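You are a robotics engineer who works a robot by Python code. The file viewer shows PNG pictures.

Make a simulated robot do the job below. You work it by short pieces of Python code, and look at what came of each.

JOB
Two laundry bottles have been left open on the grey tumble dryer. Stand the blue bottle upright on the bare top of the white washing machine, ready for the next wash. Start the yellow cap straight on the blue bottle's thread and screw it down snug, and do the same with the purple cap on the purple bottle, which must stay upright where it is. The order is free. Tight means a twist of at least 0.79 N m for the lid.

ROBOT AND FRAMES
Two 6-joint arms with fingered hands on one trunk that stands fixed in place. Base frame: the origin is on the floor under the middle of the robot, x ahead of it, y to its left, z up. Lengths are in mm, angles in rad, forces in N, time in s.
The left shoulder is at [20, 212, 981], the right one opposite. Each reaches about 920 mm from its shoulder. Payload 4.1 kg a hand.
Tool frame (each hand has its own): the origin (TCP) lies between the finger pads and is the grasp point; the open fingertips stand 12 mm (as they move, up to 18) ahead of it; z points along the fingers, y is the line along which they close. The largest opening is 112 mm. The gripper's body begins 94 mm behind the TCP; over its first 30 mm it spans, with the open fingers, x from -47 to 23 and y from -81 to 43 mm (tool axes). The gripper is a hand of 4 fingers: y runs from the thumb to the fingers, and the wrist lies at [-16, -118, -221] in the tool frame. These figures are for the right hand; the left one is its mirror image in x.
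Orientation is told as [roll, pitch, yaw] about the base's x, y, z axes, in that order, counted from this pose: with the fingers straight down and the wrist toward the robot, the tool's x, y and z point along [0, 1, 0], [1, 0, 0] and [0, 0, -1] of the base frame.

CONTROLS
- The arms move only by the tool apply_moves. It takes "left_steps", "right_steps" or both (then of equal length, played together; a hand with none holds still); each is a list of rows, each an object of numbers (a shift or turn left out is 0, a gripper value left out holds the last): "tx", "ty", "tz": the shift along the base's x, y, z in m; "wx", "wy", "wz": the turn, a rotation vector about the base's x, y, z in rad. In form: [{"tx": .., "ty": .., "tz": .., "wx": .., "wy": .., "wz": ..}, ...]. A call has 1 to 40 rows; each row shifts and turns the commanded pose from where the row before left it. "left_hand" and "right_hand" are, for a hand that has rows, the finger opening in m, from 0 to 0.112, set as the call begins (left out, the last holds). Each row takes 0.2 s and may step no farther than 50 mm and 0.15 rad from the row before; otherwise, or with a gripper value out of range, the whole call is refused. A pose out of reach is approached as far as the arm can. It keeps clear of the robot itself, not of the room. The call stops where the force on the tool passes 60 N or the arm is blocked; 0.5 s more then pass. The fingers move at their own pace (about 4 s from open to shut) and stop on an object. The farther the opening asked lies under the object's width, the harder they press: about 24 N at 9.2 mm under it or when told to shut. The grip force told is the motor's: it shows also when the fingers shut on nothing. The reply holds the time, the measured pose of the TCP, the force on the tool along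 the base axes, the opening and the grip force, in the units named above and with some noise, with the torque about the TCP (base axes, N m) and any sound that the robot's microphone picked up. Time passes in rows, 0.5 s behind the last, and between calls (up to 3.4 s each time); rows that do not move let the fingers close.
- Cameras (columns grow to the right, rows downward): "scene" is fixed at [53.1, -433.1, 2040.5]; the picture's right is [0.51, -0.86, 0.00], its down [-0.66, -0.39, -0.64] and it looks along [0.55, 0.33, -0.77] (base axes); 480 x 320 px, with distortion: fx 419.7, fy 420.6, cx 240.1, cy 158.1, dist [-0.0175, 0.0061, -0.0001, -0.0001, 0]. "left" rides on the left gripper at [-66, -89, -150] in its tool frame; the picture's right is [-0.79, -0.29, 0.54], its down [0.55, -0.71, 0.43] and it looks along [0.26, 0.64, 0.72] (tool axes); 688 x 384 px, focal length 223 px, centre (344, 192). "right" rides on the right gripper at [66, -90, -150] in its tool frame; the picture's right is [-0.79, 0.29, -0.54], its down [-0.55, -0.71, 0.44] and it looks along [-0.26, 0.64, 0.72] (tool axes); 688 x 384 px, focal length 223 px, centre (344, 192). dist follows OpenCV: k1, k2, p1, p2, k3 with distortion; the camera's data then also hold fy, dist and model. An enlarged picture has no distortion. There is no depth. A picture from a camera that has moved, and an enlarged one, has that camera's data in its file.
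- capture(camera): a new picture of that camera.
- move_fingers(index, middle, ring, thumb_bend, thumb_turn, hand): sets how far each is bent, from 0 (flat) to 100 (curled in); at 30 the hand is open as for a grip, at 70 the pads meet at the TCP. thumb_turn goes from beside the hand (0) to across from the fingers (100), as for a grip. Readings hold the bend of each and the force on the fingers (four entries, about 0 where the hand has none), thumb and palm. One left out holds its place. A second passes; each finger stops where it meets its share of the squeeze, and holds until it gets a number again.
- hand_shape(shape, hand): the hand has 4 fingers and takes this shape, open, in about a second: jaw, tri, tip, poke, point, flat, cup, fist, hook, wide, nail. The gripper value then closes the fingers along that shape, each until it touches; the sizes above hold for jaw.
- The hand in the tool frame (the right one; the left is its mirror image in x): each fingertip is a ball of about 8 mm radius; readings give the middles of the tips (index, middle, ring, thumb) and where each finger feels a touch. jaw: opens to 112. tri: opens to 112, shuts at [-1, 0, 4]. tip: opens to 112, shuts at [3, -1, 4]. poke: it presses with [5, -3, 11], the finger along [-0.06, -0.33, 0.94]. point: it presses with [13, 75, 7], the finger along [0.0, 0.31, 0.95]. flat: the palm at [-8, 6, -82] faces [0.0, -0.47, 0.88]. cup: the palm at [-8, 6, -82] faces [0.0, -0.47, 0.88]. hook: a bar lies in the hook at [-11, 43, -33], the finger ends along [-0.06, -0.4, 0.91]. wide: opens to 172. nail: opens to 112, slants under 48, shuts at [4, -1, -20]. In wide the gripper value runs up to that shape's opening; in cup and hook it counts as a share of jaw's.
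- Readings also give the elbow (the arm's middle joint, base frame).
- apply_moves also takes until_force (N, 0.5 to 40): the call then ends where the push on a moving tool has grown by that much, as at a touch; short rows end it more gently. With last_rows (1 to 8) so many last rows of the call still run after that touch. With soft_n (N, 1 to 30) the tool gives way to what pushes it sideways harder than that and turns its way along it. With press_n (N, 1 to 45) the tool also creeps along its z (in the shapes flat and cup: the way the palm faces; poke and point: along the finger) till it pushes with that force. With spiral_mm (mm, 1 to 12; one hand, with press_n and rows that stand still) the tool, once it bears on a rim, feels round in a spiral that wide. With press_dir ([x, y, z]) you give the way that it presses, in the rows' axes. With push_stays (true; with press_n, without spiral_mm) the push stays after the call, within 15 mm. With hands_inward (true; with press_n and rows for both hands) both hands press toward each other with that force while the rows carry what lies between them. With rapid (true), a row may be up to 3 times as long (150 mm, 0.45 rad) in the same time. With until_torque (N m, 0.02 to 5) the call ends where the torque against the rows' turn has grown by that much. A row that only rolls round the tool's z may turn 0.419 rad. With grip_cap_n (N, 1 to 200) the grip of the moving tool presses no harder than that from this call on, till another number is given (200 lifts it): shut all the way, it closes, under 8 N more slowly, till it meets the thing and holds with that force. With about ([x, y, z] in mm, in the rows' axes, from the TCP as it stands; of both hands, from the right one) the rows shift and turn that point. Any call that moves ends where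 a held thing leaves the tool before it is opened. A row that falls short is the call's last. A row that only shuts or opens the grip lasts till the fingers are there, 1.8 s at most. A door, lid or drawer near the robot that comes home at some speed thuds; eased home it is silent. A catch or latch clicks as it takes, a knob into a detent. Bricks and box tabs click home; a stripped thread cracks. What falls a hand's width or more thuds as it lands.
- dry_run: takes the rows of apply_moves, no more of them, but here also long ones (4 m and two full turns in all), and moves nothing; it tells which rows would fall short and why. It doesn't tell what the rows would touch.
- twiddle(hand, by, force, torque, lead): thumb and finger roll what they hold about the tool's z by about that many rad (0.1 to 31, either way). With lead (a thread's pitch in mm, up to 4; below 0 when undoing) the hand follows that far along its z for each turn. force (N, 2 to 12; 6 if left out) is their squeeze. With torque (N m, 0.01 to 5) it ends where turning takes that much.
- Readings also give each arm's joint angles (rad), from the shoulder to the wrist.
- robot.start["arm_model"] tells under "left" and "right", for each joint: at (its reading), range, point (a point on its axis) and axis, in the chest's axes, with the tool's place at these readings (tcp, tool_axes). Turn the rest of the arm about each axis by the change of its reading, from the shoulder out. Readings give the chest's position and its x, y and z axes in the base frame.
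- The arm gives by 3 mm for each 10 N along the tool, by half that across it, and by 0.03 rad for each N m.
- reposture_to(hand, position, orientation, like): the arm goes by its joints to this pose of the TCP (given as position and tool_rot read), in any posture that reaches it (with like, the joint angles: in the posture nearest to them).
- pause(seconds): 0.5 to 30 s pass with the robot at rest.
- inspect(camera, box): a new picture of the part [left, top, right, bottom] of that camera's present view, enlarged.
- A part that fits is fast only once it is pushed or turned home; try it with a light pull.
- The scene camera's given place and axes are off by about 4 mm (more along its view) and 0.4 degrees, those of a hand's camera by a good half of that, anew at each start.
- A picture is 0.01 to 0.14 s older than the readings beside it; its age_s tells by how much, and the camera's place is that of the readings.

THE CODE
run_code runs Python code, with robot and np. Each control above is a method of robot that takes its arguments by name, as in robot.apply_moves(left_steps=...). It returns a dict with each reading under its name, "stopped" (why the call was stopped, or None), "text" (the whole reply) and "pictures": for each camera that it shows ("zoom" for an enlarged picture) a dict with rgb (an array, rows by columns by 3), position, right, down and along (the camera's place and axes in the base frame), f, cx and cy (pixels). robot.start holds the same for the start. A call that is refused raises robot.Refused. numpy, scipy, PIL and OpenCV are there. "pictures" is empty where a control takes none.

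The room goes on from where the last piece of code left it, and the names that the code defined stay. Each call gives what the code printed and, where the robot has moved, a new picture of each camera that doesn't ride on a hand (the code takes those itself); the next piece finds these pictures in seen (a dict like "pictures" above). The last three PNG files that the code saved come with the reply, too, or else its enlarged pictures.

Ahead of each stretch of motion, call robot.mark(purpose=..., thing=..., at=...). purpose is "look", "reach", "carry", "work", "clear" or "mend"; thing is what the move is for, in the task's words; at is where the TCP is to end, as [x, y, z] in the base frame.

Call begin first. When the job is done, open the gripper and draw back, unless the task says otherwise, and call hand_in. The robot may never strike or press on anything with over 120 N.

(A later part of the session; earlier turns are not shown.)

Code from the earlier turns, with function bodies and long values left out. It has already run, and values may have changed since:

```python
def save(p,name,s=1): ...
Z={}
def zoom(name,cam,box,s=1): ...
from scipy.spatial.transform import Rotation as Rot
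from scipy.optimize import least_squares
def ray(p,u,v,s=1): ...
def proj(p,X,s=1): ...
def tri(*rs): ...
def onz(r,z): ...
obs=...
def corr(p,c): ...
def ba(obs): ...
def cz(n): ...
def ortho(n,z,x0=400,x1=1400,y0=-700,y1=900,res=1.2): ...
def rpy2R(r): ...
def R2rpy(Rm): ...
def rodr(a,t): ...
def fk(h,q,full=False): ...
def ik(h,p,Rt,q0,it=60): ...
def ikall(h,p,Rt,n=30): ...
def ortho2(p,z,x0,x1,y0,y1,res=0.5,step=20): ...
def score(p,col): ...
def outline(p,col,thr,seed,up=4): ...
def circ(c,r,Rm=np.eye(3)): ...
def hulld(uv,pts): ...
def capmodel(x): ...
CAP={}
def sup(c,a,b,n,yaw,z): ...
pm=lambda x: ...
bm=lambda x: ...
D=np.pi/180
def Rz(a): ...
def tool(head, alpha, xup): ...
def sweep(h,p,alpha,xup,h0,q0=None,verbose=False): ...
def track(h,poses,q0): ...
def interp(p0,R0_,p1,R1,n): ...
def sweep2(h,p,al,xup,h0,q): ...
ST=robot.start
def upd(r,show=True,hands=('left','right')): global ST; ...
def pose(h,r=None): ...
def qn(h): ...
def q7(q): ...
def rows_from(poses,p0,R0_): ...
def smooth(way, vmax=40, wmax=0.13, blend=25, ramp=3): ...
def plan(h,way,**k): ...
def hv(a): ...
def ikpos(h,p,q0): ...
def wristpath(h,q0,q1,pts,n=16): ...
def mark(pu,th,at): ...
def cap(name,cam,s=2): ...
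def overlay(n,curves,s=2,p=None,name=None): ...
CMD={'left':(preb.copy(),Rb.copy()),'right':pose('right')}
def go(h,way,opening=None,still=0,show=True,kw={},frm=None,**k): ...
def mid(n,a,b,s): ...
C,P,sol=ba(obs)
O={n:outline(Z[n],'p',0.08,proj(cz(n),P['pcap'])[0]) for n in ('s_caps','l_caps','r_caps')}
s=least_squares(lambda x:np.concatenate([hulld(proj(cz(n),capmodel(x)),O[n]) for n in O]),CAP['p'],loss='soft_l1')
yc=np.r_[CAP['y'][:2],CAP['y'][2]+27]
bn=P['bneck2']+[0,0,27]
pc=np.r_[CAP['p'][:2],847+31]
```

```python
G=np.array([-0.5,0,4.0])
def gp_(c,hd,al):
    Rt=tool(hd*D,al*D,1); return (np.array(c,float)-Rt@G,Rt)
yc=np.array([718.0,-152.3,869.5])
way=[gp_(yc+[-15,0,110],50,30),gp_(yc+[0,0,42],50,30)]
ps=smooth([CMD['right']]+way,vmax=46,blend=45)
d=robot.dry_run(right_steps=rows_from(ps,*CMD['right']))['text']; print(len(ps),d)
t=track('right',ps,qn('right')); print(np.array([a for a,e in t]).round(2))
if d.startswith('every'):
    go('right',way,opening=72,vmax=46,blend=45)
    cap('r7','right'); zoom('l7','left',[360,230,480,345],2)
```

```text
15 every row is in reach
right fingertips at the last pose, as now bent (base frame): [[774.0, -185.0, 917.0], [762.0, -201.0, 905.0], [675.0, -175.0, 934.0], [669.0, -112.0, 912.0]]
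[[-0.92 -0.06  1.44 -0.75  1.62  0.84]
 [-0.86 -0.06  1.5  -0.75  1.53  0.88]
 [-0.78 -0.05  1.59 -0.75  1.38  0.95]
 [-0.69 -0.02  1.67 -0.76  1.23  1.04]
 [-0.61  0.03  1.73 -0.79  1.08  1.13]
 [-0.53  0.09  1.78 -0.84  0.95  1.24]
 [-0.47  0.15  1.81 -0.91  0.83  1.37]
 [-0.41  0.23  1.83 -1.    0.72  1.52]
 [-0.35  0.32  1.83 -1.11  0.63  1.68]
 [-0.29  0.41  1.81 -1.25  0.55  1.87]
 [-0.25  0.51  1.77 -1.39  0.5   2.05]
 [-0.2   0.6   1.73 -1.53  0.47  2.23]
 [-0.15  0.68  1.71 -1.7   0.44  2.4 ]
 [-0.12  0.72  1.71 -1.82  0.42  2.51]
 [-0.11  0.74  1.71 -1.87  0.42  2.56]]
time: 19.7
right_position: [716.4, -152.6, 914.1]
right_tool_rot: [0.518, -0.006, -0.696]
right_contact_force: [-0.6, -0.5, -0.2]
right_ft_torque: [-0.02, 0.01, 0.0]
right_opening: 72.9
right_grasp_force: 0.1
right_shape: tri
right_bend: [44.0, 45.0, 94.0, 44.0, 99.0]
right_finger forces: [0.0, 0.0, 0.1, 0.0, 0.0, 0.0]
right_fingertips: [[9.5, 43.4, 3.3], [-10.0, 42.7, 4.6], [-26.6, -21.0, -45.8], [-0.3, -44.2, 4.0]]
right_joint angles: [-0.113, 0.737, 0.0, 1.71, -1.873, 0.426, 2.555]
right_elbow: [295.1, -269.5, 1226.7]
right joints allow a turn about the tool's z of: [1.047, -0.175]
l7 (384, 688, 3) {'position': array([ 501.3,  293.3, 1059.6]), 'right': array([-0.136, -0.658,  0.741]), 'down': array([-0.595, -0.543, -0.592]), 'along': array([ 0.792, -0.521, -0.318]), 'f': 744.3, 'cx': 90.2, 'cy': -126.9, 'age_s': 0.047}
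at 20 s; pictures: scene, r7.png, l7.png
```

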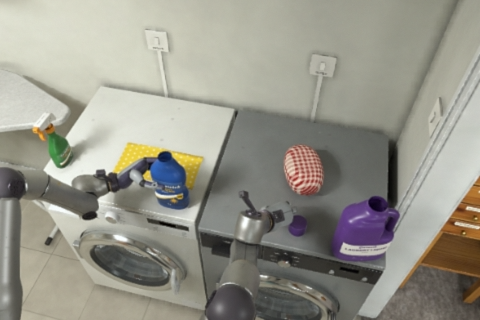

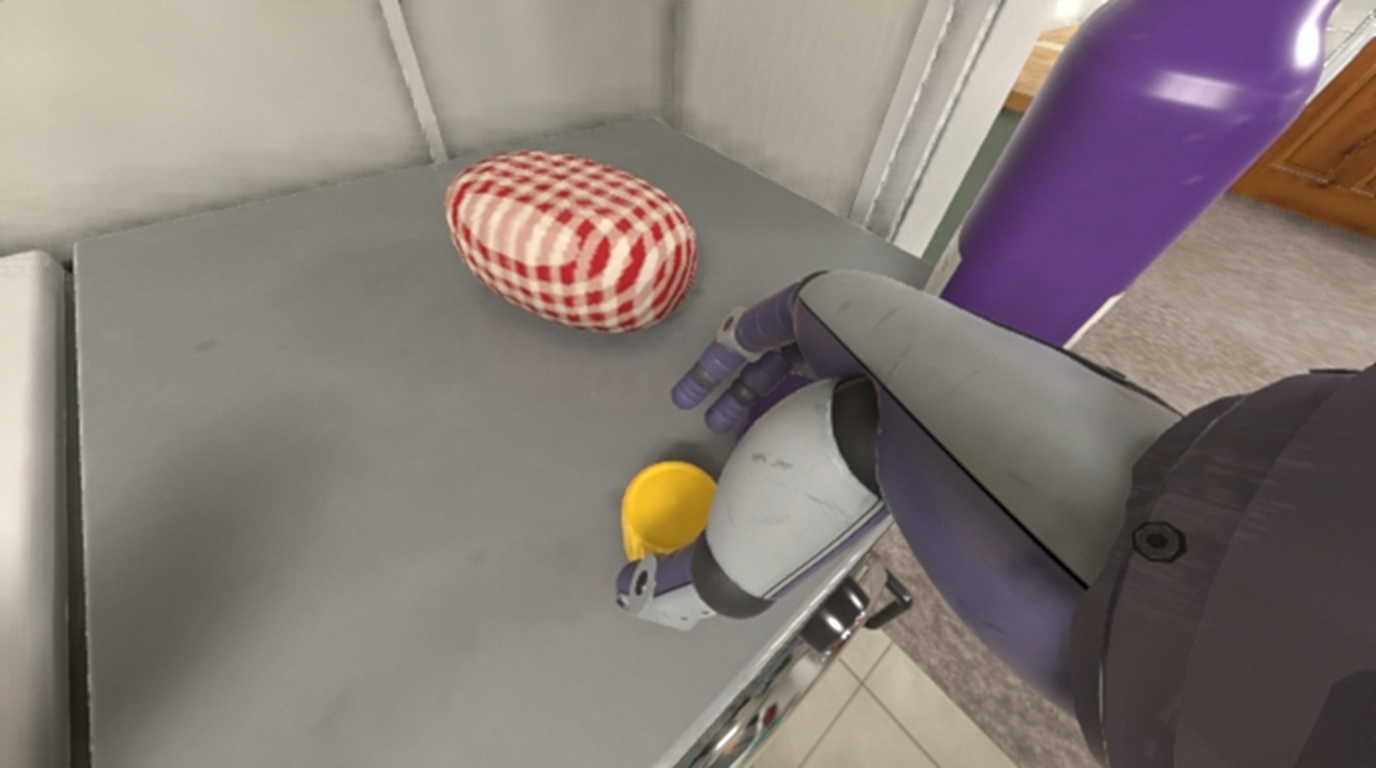

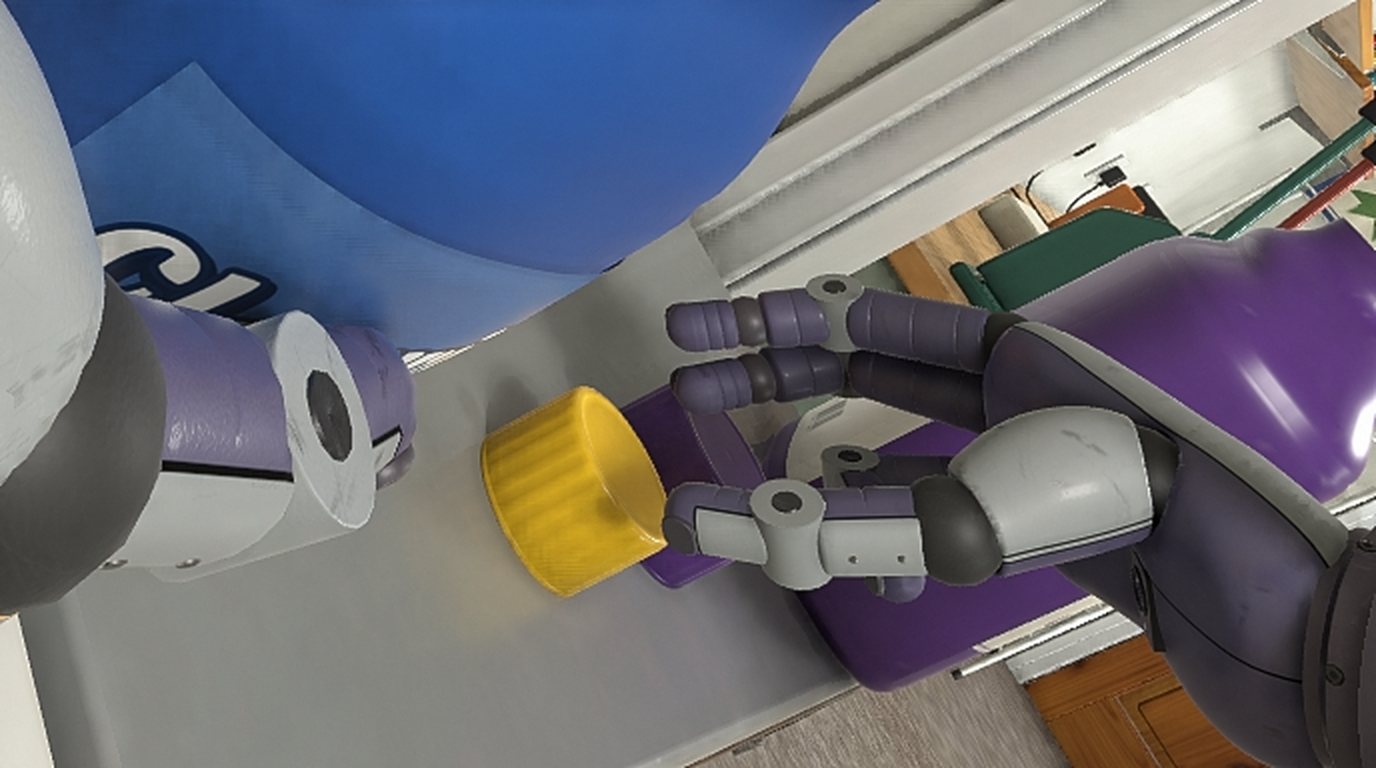

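```python
zoom('r7z','right',[290,140,420,320],2)
overlay('r7z',[capmodel(CAP['y']),capmodel(CAP['p']),pose('right')[0]+np.array(ST['right_fingertips'])@pose('right')[1].T])
overlay('l7',[capmodel(CAP['y']),pose('right')[0]+np.array(ST['right_fingertips'])@pose('right')[1].T])
p,Rt=pose('right')
X,e=tri(ray(cz('l7'),835,287,2),ray(cz('r7'),728,324,2)); print('index hub',Rt.T@(X-p),e)
def ontx(n,u,v,s,x):
    o,d=ray(cz(n),u,v,s); o=Rt.T@(o-p); d=Rt.T@d; return o+d*(x-o[0])/d[0]
print('index dip',ontx('l7',750,322,2,10),'mid dip',ontx('l7',762,378,2,-10),'mid pip',ontx('l7',842,368,2,-10.5),'ring hub',ontx('l7',851,457,2,-22))
zoom('s7','scene',[230,190,320,255],3);
```

```text
r7z (384, 688, 3) {'position': array([ 636.9, -108.1, 1075.8]), 'right': array([-0.393, -0.916,  0.077]), 'down': array([-0.714,  0.251, -0.654]), 'along': array([ 0.58 , -0.312, -0.752]), 'f': 475.5, 'cx': 320.5, 'cy': 110.9, 'age_s': 0.044}
index hub [ 19.634  49.135 -39.747] [0.6, 0.6]
index dip [ 10.     43.11  -12.931] mid dip [-10.     45.465 -14.337] mid pip [-10.5    53.933 -38.889] ring hub [-22.     22.052 -37.418]
s7 (320, 480, 3) {'position': array([  53.1, -433.1, 2040.5]), 'right': array([ 0.514, -0.858,  0.   ]), 'down': array([-0.658, -0.394, -0.642]), 'along': array([ 0.55 ,  0.33 , -0.767]), 'f': 2067.1, 'cx': 67.8, 'cy': -157.1, 'age_s': 0.05}
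at 20 s; pictures: r7z.png, l7.png, s7.png
```

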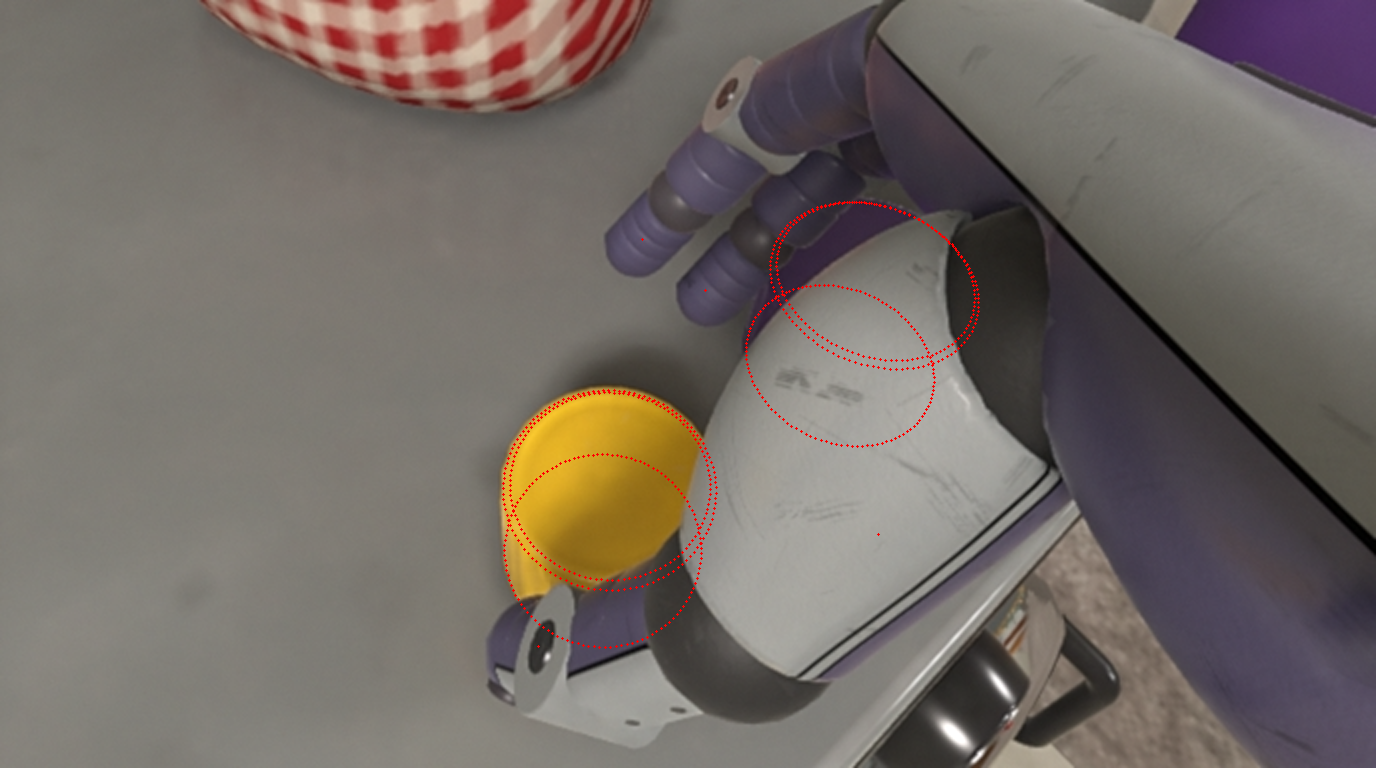

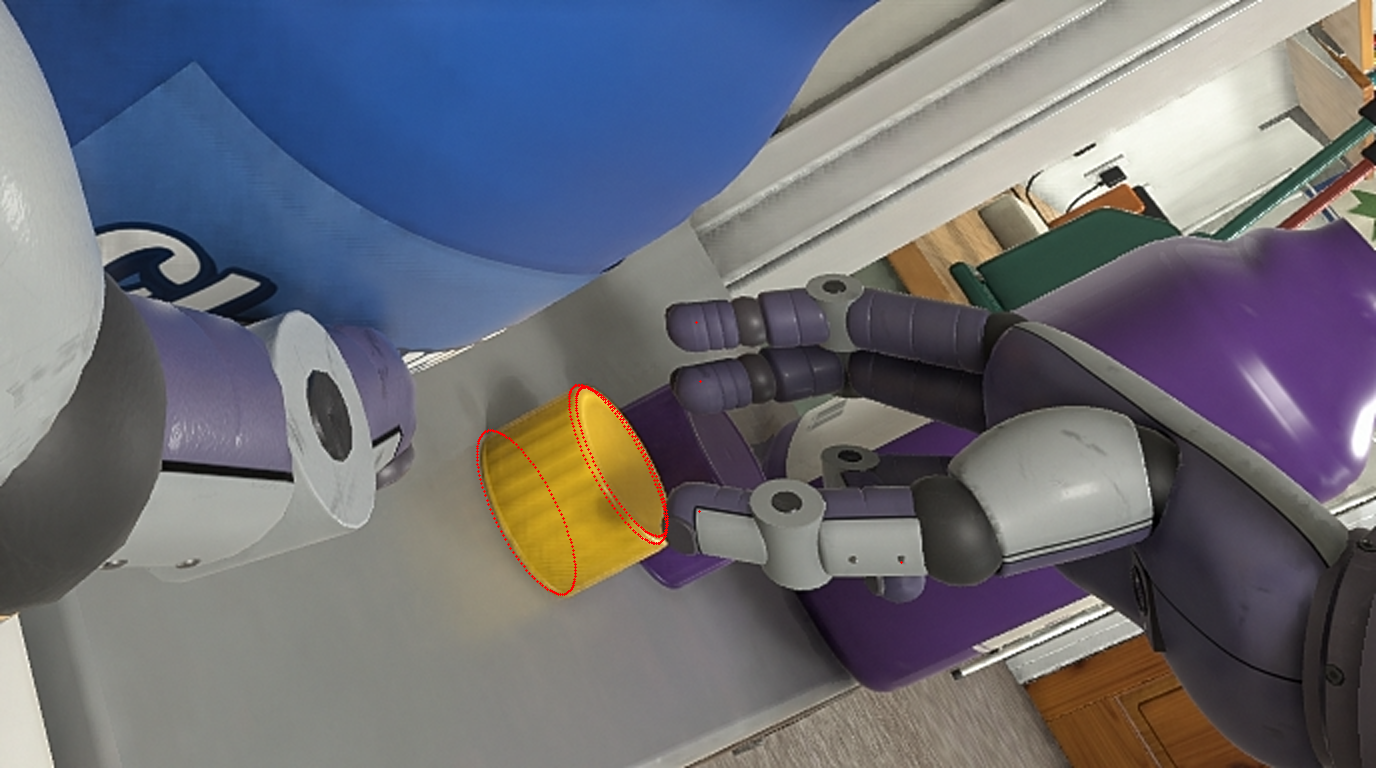

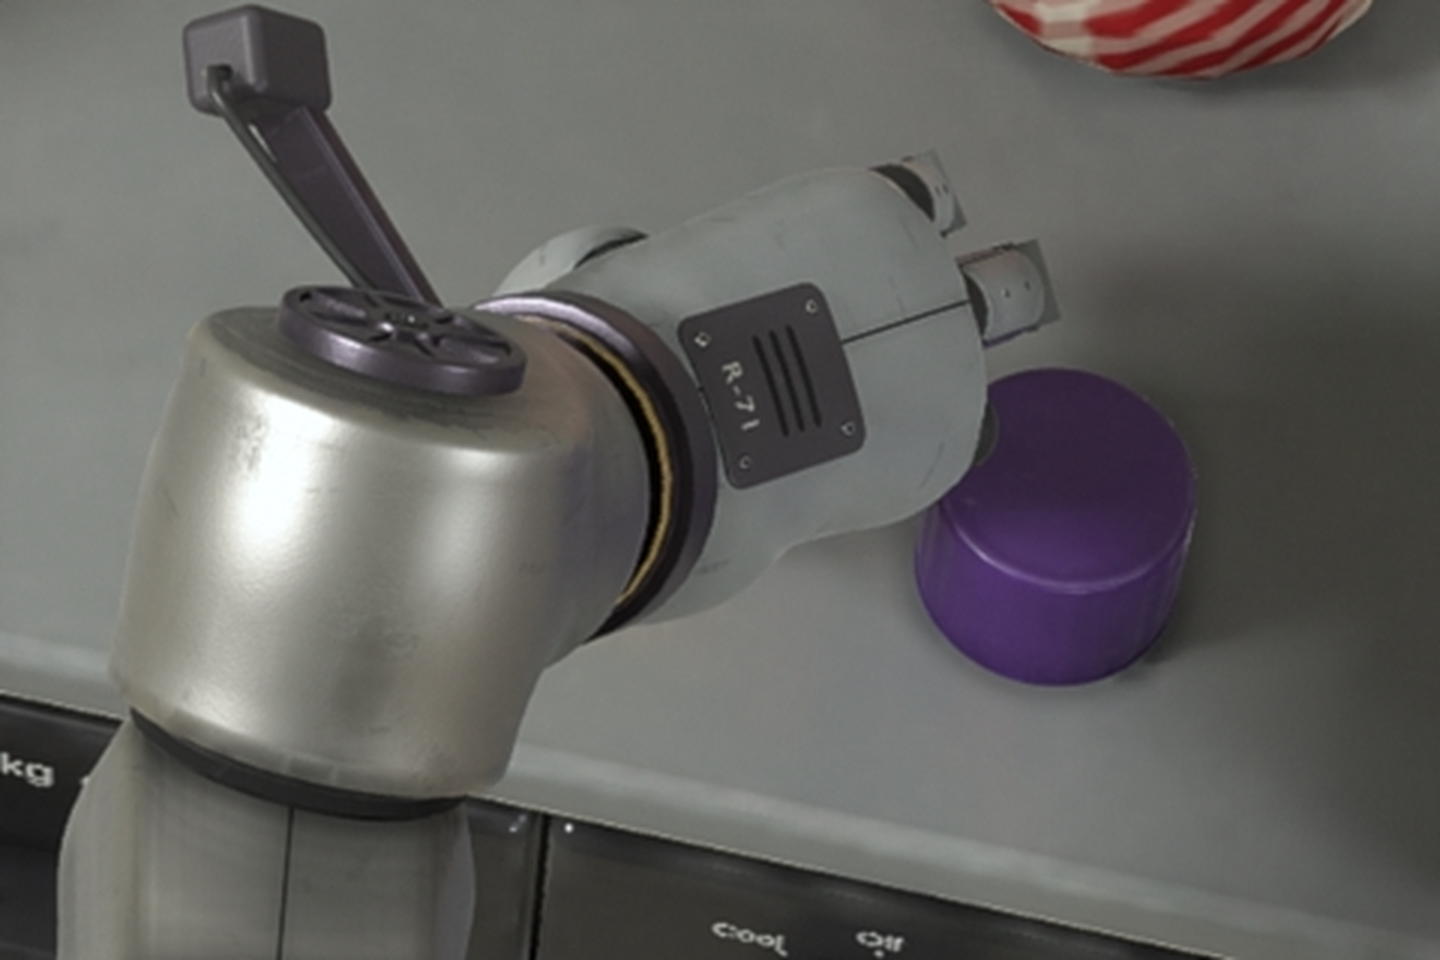

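```python
yc=np.array([718.8,-152.0,870.0])
r=go('right',[gp_(yc,58,30)],opening=66,vmax=18,ramp=2)
if not r['stopped'] and max(r['right_finger forces'])<1:
    zoom('r8a','right',[290,160,400,300],2)
    go('right',[],opening=0,still=3)
zoom('r8','right',[290,160,400,300],2); zoom('l8','left',[375,270,450,335],2)
overlay('r8',[capmodel(CAP['y'])]);overlay('l8',[capmodel(CAP['y'])])
```

```text
time: 21.0
right_position: [717.0, -153.3, 871.1]
right_tool_rot: [0.522, -0.002, -0.556]
right_contact_force: [-0.1, -0.8, -0.3]
right_ft_torque: [-0.01, 0.01, -0.01]
right_opening: 65.8
right_grasp_force: 0.0
right_shape: tri
right_bend: [47.0, 47.0, 94.0, 47.0, 100.0]
right_finger forces: [0.0, 0.1, 0.0, 0.0, 0.0, 0.1]
right_fingertips: [[10.0, 39.9, 3.6], [-11.3, 40.7, 3.6], [-26.6, -21.0, -45.8], [0.4, -42.0, 2.8]]
right_joint angles: [0.0, 0.796, 0.0, 1.689, -2.239, 0.281, 2.747]
right_elbow: [311.5, -291.7, 1200.7]
right joints allow a turn about the tool's z of: [0.0, 0.0]
r8a (384, 688, 3) {'position': array([ 631.4, -121.6, 1033.5]), 'right': array([-0.261, -0.963,  0.07 ]), 'down': array([-0.74 ,  0.153, -0.655]), 'along': array([ 0.62 , -0.223, -0.752]), 'f': 611.4, 'cx': 341.3, 'cy': 87.8, 'age_s': 0.041}
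time: 23.1
right_position: [717.1, -153.3, 871.3]
right_tool_rot: [0.522, -0.002, -0.556]
right_contact_force: [-0.9, 0.1, -0.6]
right_mean force: [0.12, -0.37, -0.11]
right_ft_torque: [0.0, -0.01, 0.01]
right_opening: 38.8
right_grasp_force: 24.1
right_shape: tri
right_bend: [56.0, 57.0, 100.0, 55.0, 100.0]
right_finger forces: [12.2, 10.6, 0.0, 0.1, 22.5, 0.0]
right_fingertips: [[8.5, 27.8, 4.8], [-10.3, 27.2, 4.7], [-27.5, -25.1, -61.4], [-0.2, -31.0, 2.8]]
right_touch: [[7.8, 23.0, 3.3], [-9.8, 22.2, 4.6], -, [0.0, -25.4, 4.1]]
right_joint angles: [0.0, 0.796, 0.0, 1.689, -2.239, 0.281, 2.747]
right_elbow: [311.5, -291.7, 1200.7]
right joints allow a turn about the tool's z of: [0.0, 0.0]
r8 (384, 688, 3) {'position': array([ 631.5, -121.5, 1033.7]), 'right': array([-0.262, -0.963,  0.069]), 'down': array([-0.74 ,  0.154, -0.655]), 'along': array([ 0.62 , -0.223, -0.752]), 'f': 611.4, 'cx': 341.3, 'cy': 87.8, 'age_s': 0.036}
l8 (384, 688, 3) {'position': array([ 501.3,  293.4, 1059.7]), 'right': array([-0.135, -0.657,  0.741]), 'down': array([-0.596, -0.544, -0.591]), 'along': array([ 0.792, -0.522, -0.318]), 'f': 1316.9, 'cx': -60.7, 'cy': -460.8, 'age_s': 0.038}
at 23 s; pictures: scene, r8a.png, r8.png, l8.png
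```

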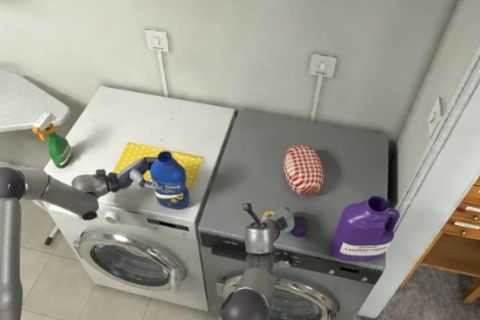

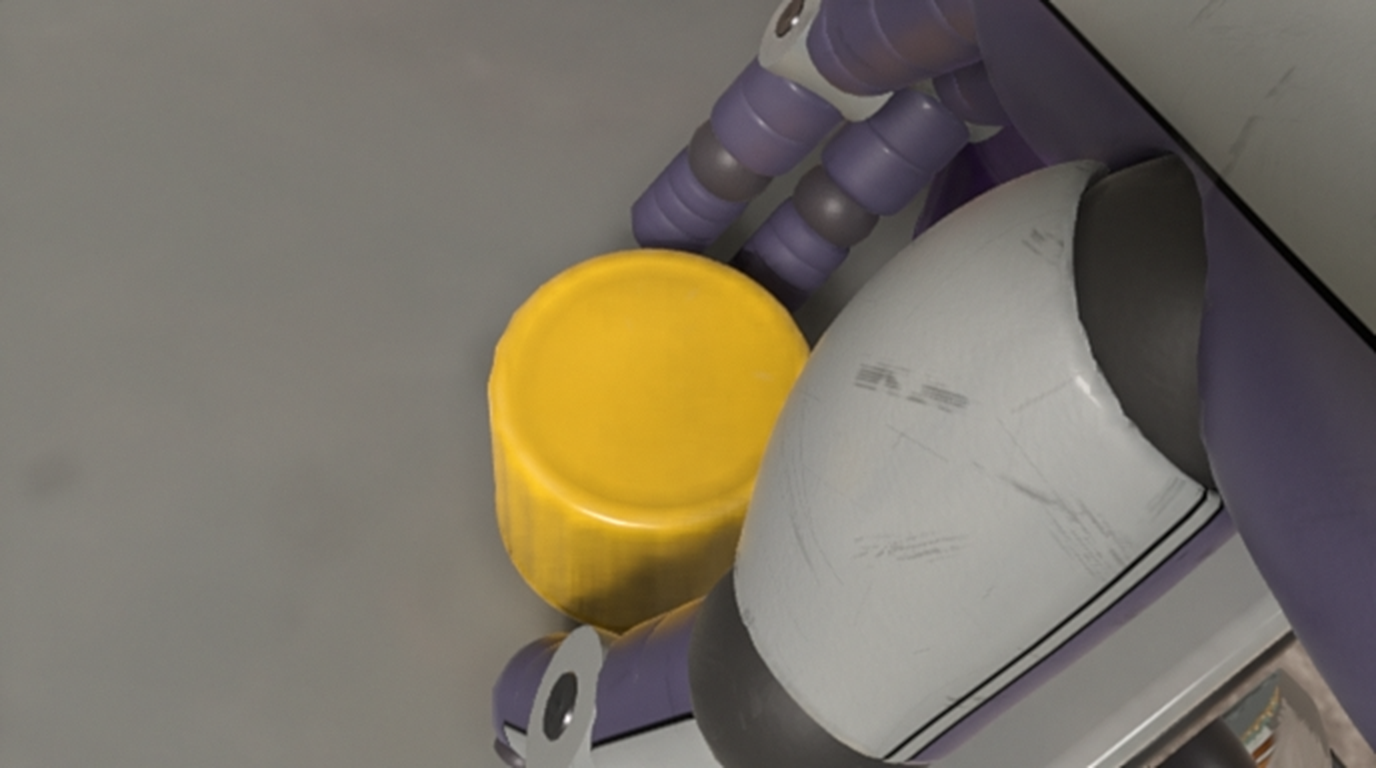

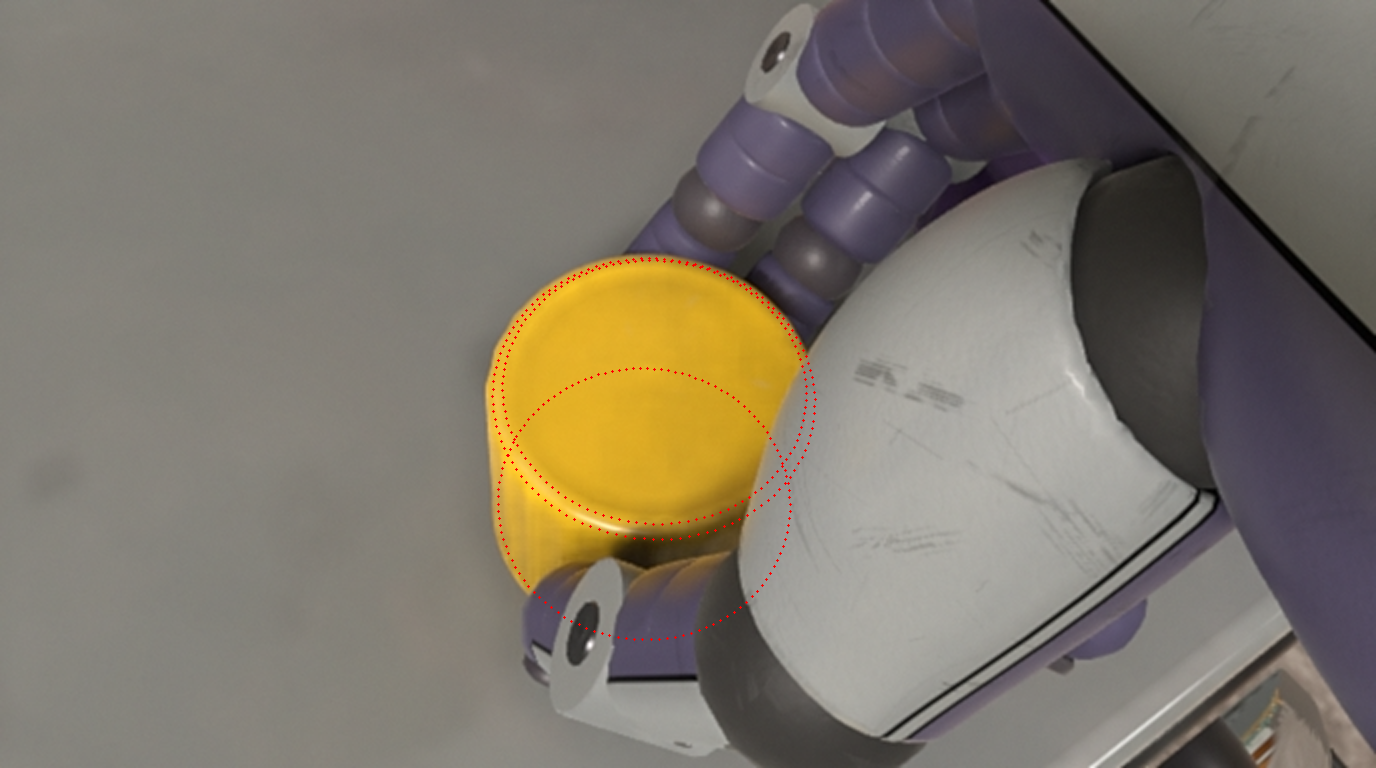

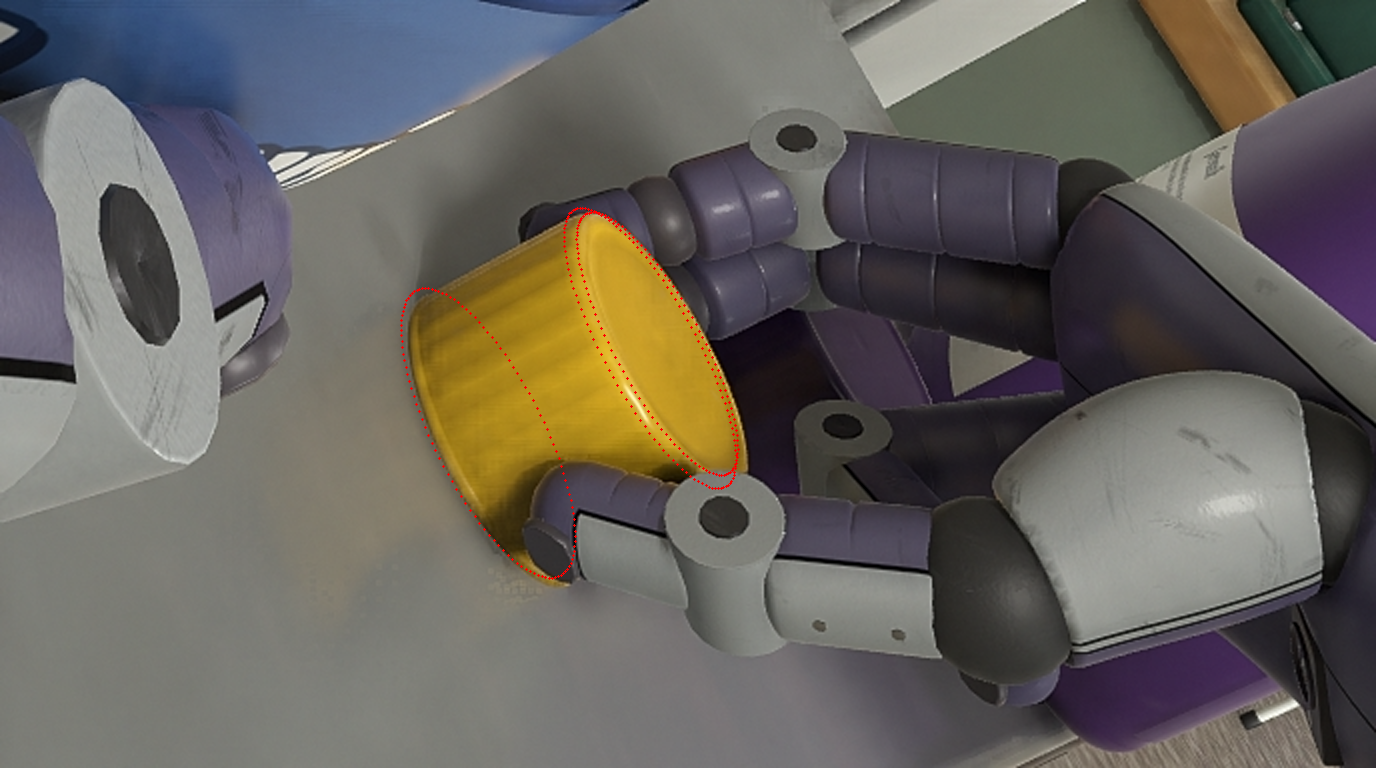

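```python
BN2=P['bneck2'].copy()
hov=BN2+[0,0,23+36]
way=[gp_(yc+[-3,5,60],58,30),gp_([660,50,hov[2]+2],78,30),gp_(hov,92,30)]
ps=smooth([CMD['right']]+way,vmax=44,blend=45)
d=robot.dry_run(right_steps=rows_from(ps,*CMD['right']))['text']; print(len(ps),d)
t=track('right',ps,qn('right')); print(np.array([np.r_[a,e] for a,e in t]).round(2))
if d.startswith('every'):
    mark('carry','yellow cap',gp_(BN2+[0,0,23],98,30)[0])
    go('right',way,vmax=44,blend=45)
    cap('r9','right'); zoom('l9','left',[420,60,600,220],2); zoom('r9z','right',[290,160,400,300],2)
```

```text
14 every row is in reach
right fingertips at the last pose, as now bent (base frame): [[653.0, 177.0, 1146.0], [653.0, 160.0, 1137.0], [602.0, 111.0, 1185.0], [594.0, 166.0, 1143.0]]
[[-0.02  0.78  1.69 -2.15  0.28  2.67  0.  ]
 [-0.06  0.74  1.69 -1.99  0.28  2.53  0.  ]
 [-0.12  0.7   1.68 -1.74  0.3   2.3   0.  ]
 [-0.21  0.67  1.66 -1.47  0.33  2.06  0.  ]
 [-0.29  0.65  1.6  -1.22  0.37  1.82  0.  ]
 [-0.37  0.65  1.52 -1.    0.44  1.61  0.  ]
 [-0.44  0.65  1.41 -0.82  0.52  1.43  0.  ]
 [-0.5   0.67  1.28 -0.69  0.62  1.29  0.  ]
 [-0.56  0.7   1.13 -0.58  0.73  1.17  0.  ]
 [-0.61  0.75  1.   -0.51  0.82  1.08  0.  ]
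 [-0.65  0.8   0.89 -0.45  0.87  1.    0.  ]
 [-0.69  0.86  0.79 -0.39  0.91  0.93  0.  ]
 [-0.71  0.91  0.7  -0.35  0.95  0.88  0.  ]
 [-0.72  0.94  0.66 -0.33  0.98  0.85  0.  ]]
time: 26.4
right_position: [625.4, 166.6, 1143.9]
right_tool_rot: [0.521, -0.001, 0.033]
right_contact_force: [0.4, 0.6, 0.4]
right_ft_torque: [-0.01, 0.01, 0.01]
right_opening: 38.8
right_grasp_force: 23.7
right_shape: tri
right_bend: [56.0, 57.0, 100.0, 55.0, 100.0]
right_finger forces: [12.2, 10.6, 0.0, 0.1, 22.3, 0.0]
right_fingertips: [[8.5, 27.8, 4.8], [-10.3, 27.2, 4.7], [-27.1, -25.6, -61.9], [-0.2, -31.0, 2.8]]
right_touch: [[7.7, 23.0, 4.0], [-10.1, 21.4, 4.8], -, [1.4, -25.7, 3.4]]
right_joint angles: [-0.723, 0.932, 0.0, 0.672, -0.34, 0.965, 0.86]
right_elbow: [258.4, -79.4, 1235.6]
right joints allow a turn about the tool's z of: [0.175, -0.873]
l9 (384, 688, 3) {'position': array([ 501.1,  293.4, 1059.7]), 'right': array([-0.135, -0.658,  0.741]), 'down': array([-0.596, -0.544, -0.591]), 'along': array([ 0.792, -0.521, -0.318]), 'f': 535.0, 'cx': -54.4, 'cy': 316.8, 'age_s': 0.03}
r9z (384, 688, 3) {'position': array([ 536. ,  146.8, 1307. ]), 'right': array([ 0.319, -0.945,  0.075]), 'down': array([-0.7  , -0.288, -0.653]), 'along': array([ 0.639,  0.156, -0.753]), 'f': 611.4, 'cx': 341.3, 'cy': 87.8, 'age_s': 0.028}
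at 26 s; pictures: scene, r9.png, l9.png, r9z.png
```

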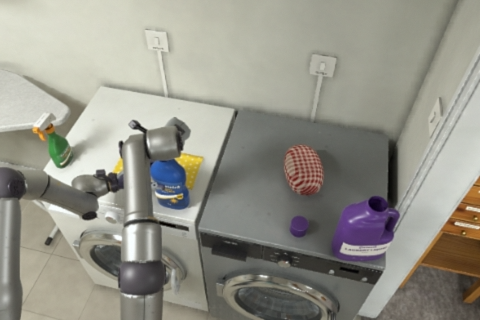

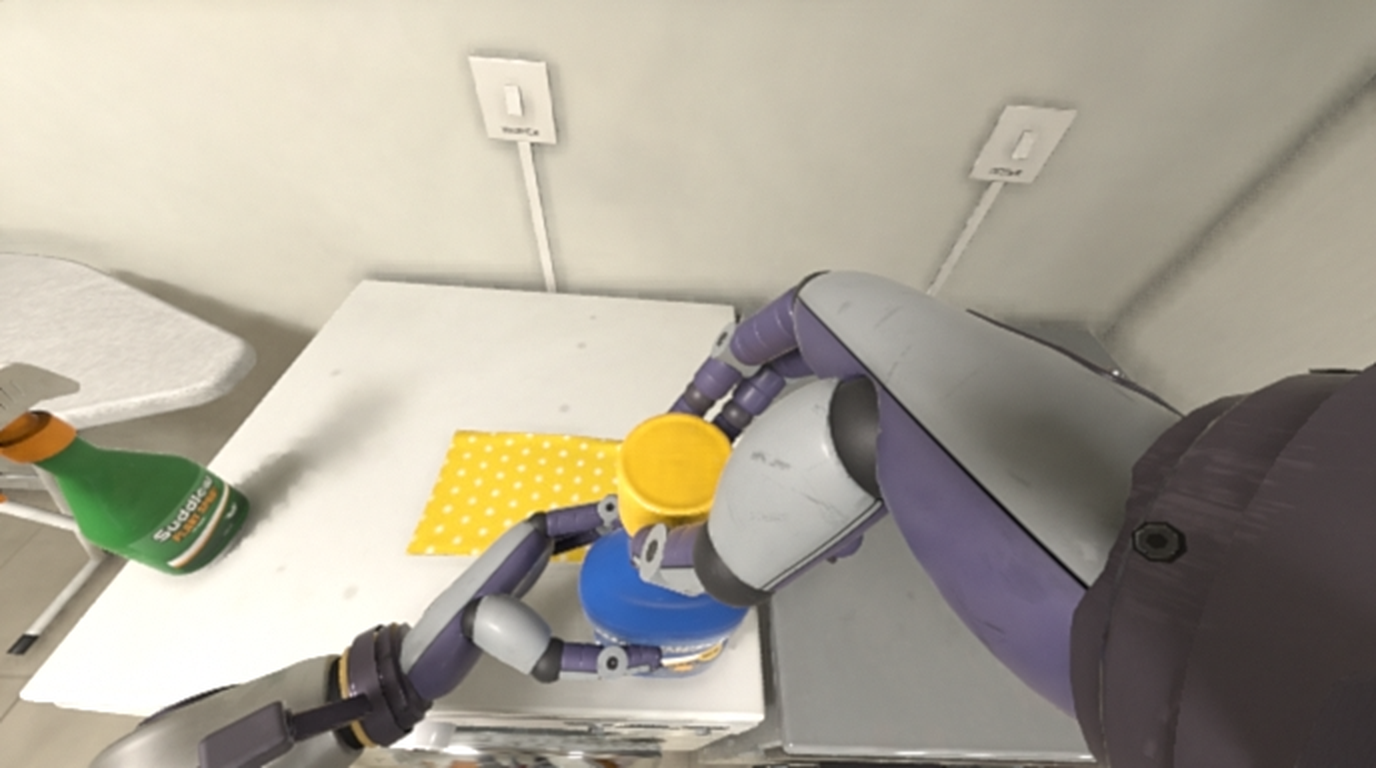

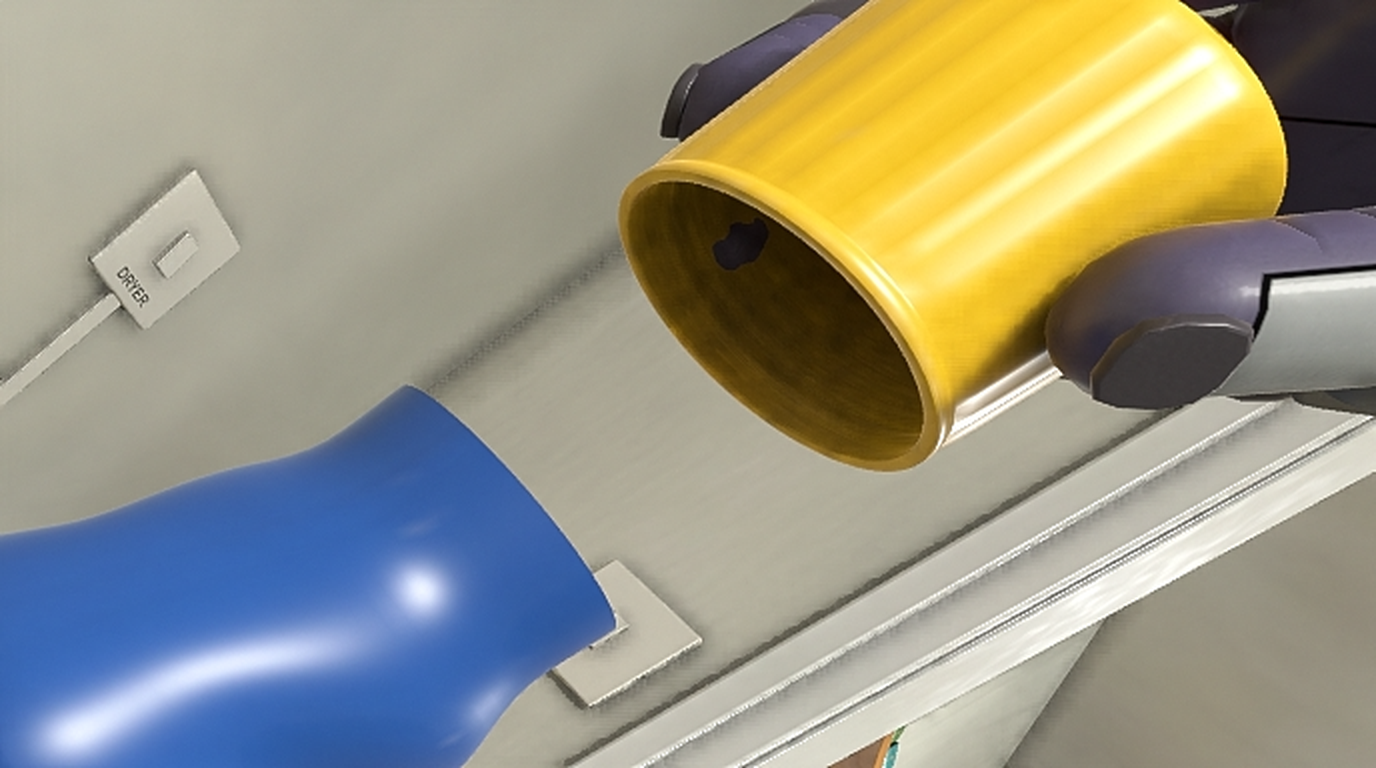

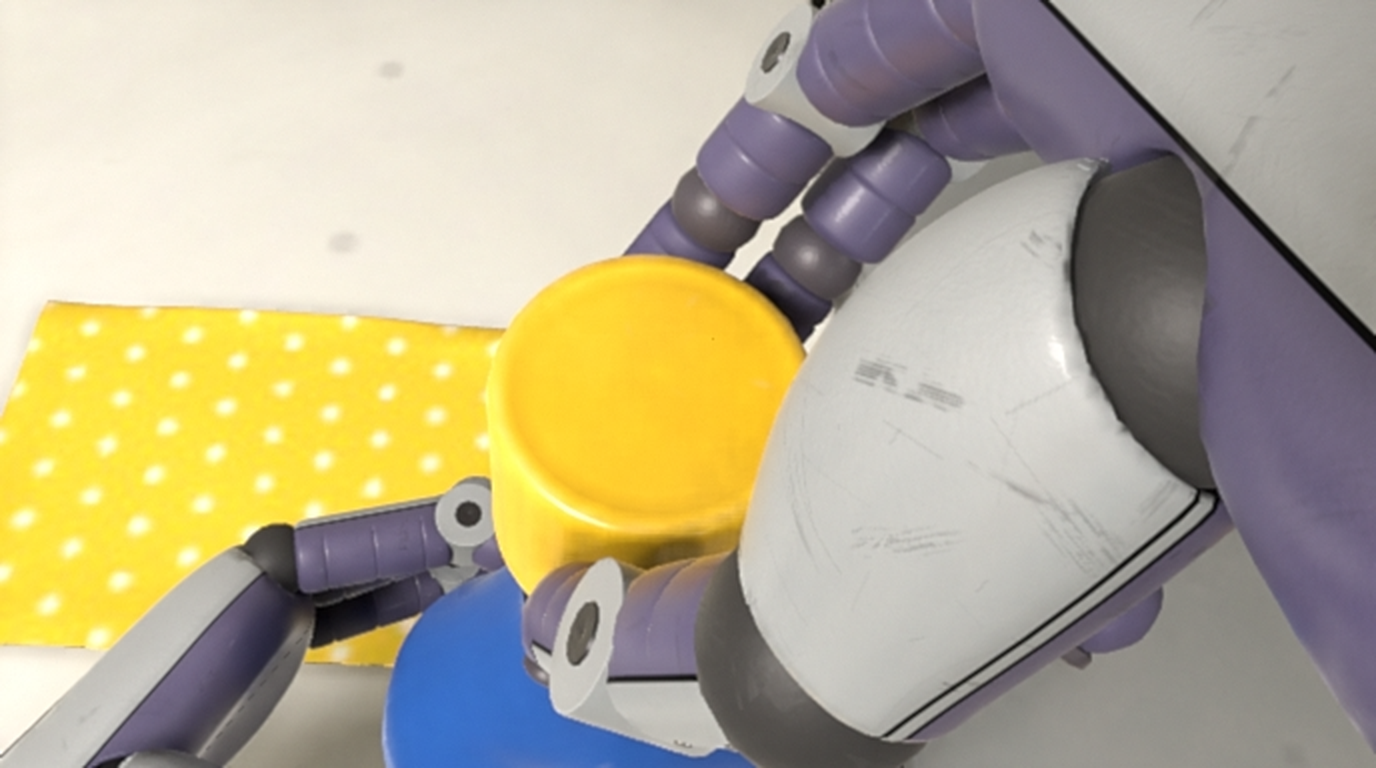

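```python
def capm(x,prof):
    Rm=Rot.from_rotvec([x[3],x[4],0]).as_matrix()
    return np.vstack([circ(np.array(x[:3])+Rm@[0,0,h],r,Rm) for h,r in prof])
def yprof(a): return [(0,a[0]-1.0),(1.0,a[0]),(a[2]-1.8,a[1]),(a[2]-.5,a[1]-.6),(a[2],a[1]-1.8)]
oL=outline(Z['l9'],'y',0.2,(480,70)); oL=oL[(oL[:,1]>3)&((oL[:,0]<470)|((oL[:,1]<100)&(oL[:,0]>600)))]
oR=outline(Z['r9z'],'y',0.2,(330,200)); oR=oR[((oR[:,1]<160)&(oR[:,0]>258)&(oR[:,0]<395))|((oR[:,1]>245)&(oR[:,1]<290)&(oR[:,0]>243)&(oR[:,0]<260))]
f=lambda x:np.r_[hulld(proj(cz('l9'),capm(x,yprof(x[5:]))),oL),hulld(proj(cz('r9z'),capm(x,yprof(x[5:]))),oR)]
s=least_squares(f,[625,168,1118,0,0,24.4,24,36.3],loss='cauchy',f_scale=.7,x_scale=[1,1,1,.02,.02,1,1,1]); print(s.x,np.median(np.abs(s.fun))); YC=s.x
oN=outline(Z['l9'],'b',0.15,(200,300)); oN=oN[(oN[:,0]>203)&(oN[:,1]<313)]
s=least_squares(lambda x:hulld(proj(cz('l9'),circ(x,22.05)),oN),BN2,loss='cauchy'); print(s.x,np.median(np.abs(s.fun)),BN2)
s2=least_squares(lambda x:np.r_[hulld(proj(cz('l9'),circ(x[:3],x[3])),oN),(x[:2]-BN2[:2])@[.7,-.7]*5],[*BN2,22],loss='cauchy'); print(s2.x)
overlay('l9',[capm(YC,yprof(YC[5:])),circ(s.x,22.05),circ([*YC[:2],s.x[2]],24.4)])
overlay('r9z',[capm(YC,yprof(YC[5:]))])
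zoom('s9','scene',[130,125,205,215],3);
```

```text
[ 625.249  166.757 1119.741   -0.028   -0.013   24.37    23.713   37.481] 0.31378984101031193
[ 629.598  160.824 1085.06 ] 367.2683662409157 [ 625.193  168.211 1084.483]
[ 623.87   166.888 1083.795   21.028]
s9 (320, 480, 3) {'position': array([  53.1, -433.1, 2040.5]), 'right': array([ 0.514, -0.858,  0.   ]), 'down': array([-0.658, -0.394, -0.642]), 'along': array([ 0.55 ,  0.33 , -0.767]), 'f': 1492.6, 'cx': 498.3, 'cy': 117.6, 'age_s': 0.033}
at 26 s; pictures: l9.png, r9z.png, s9.png
```

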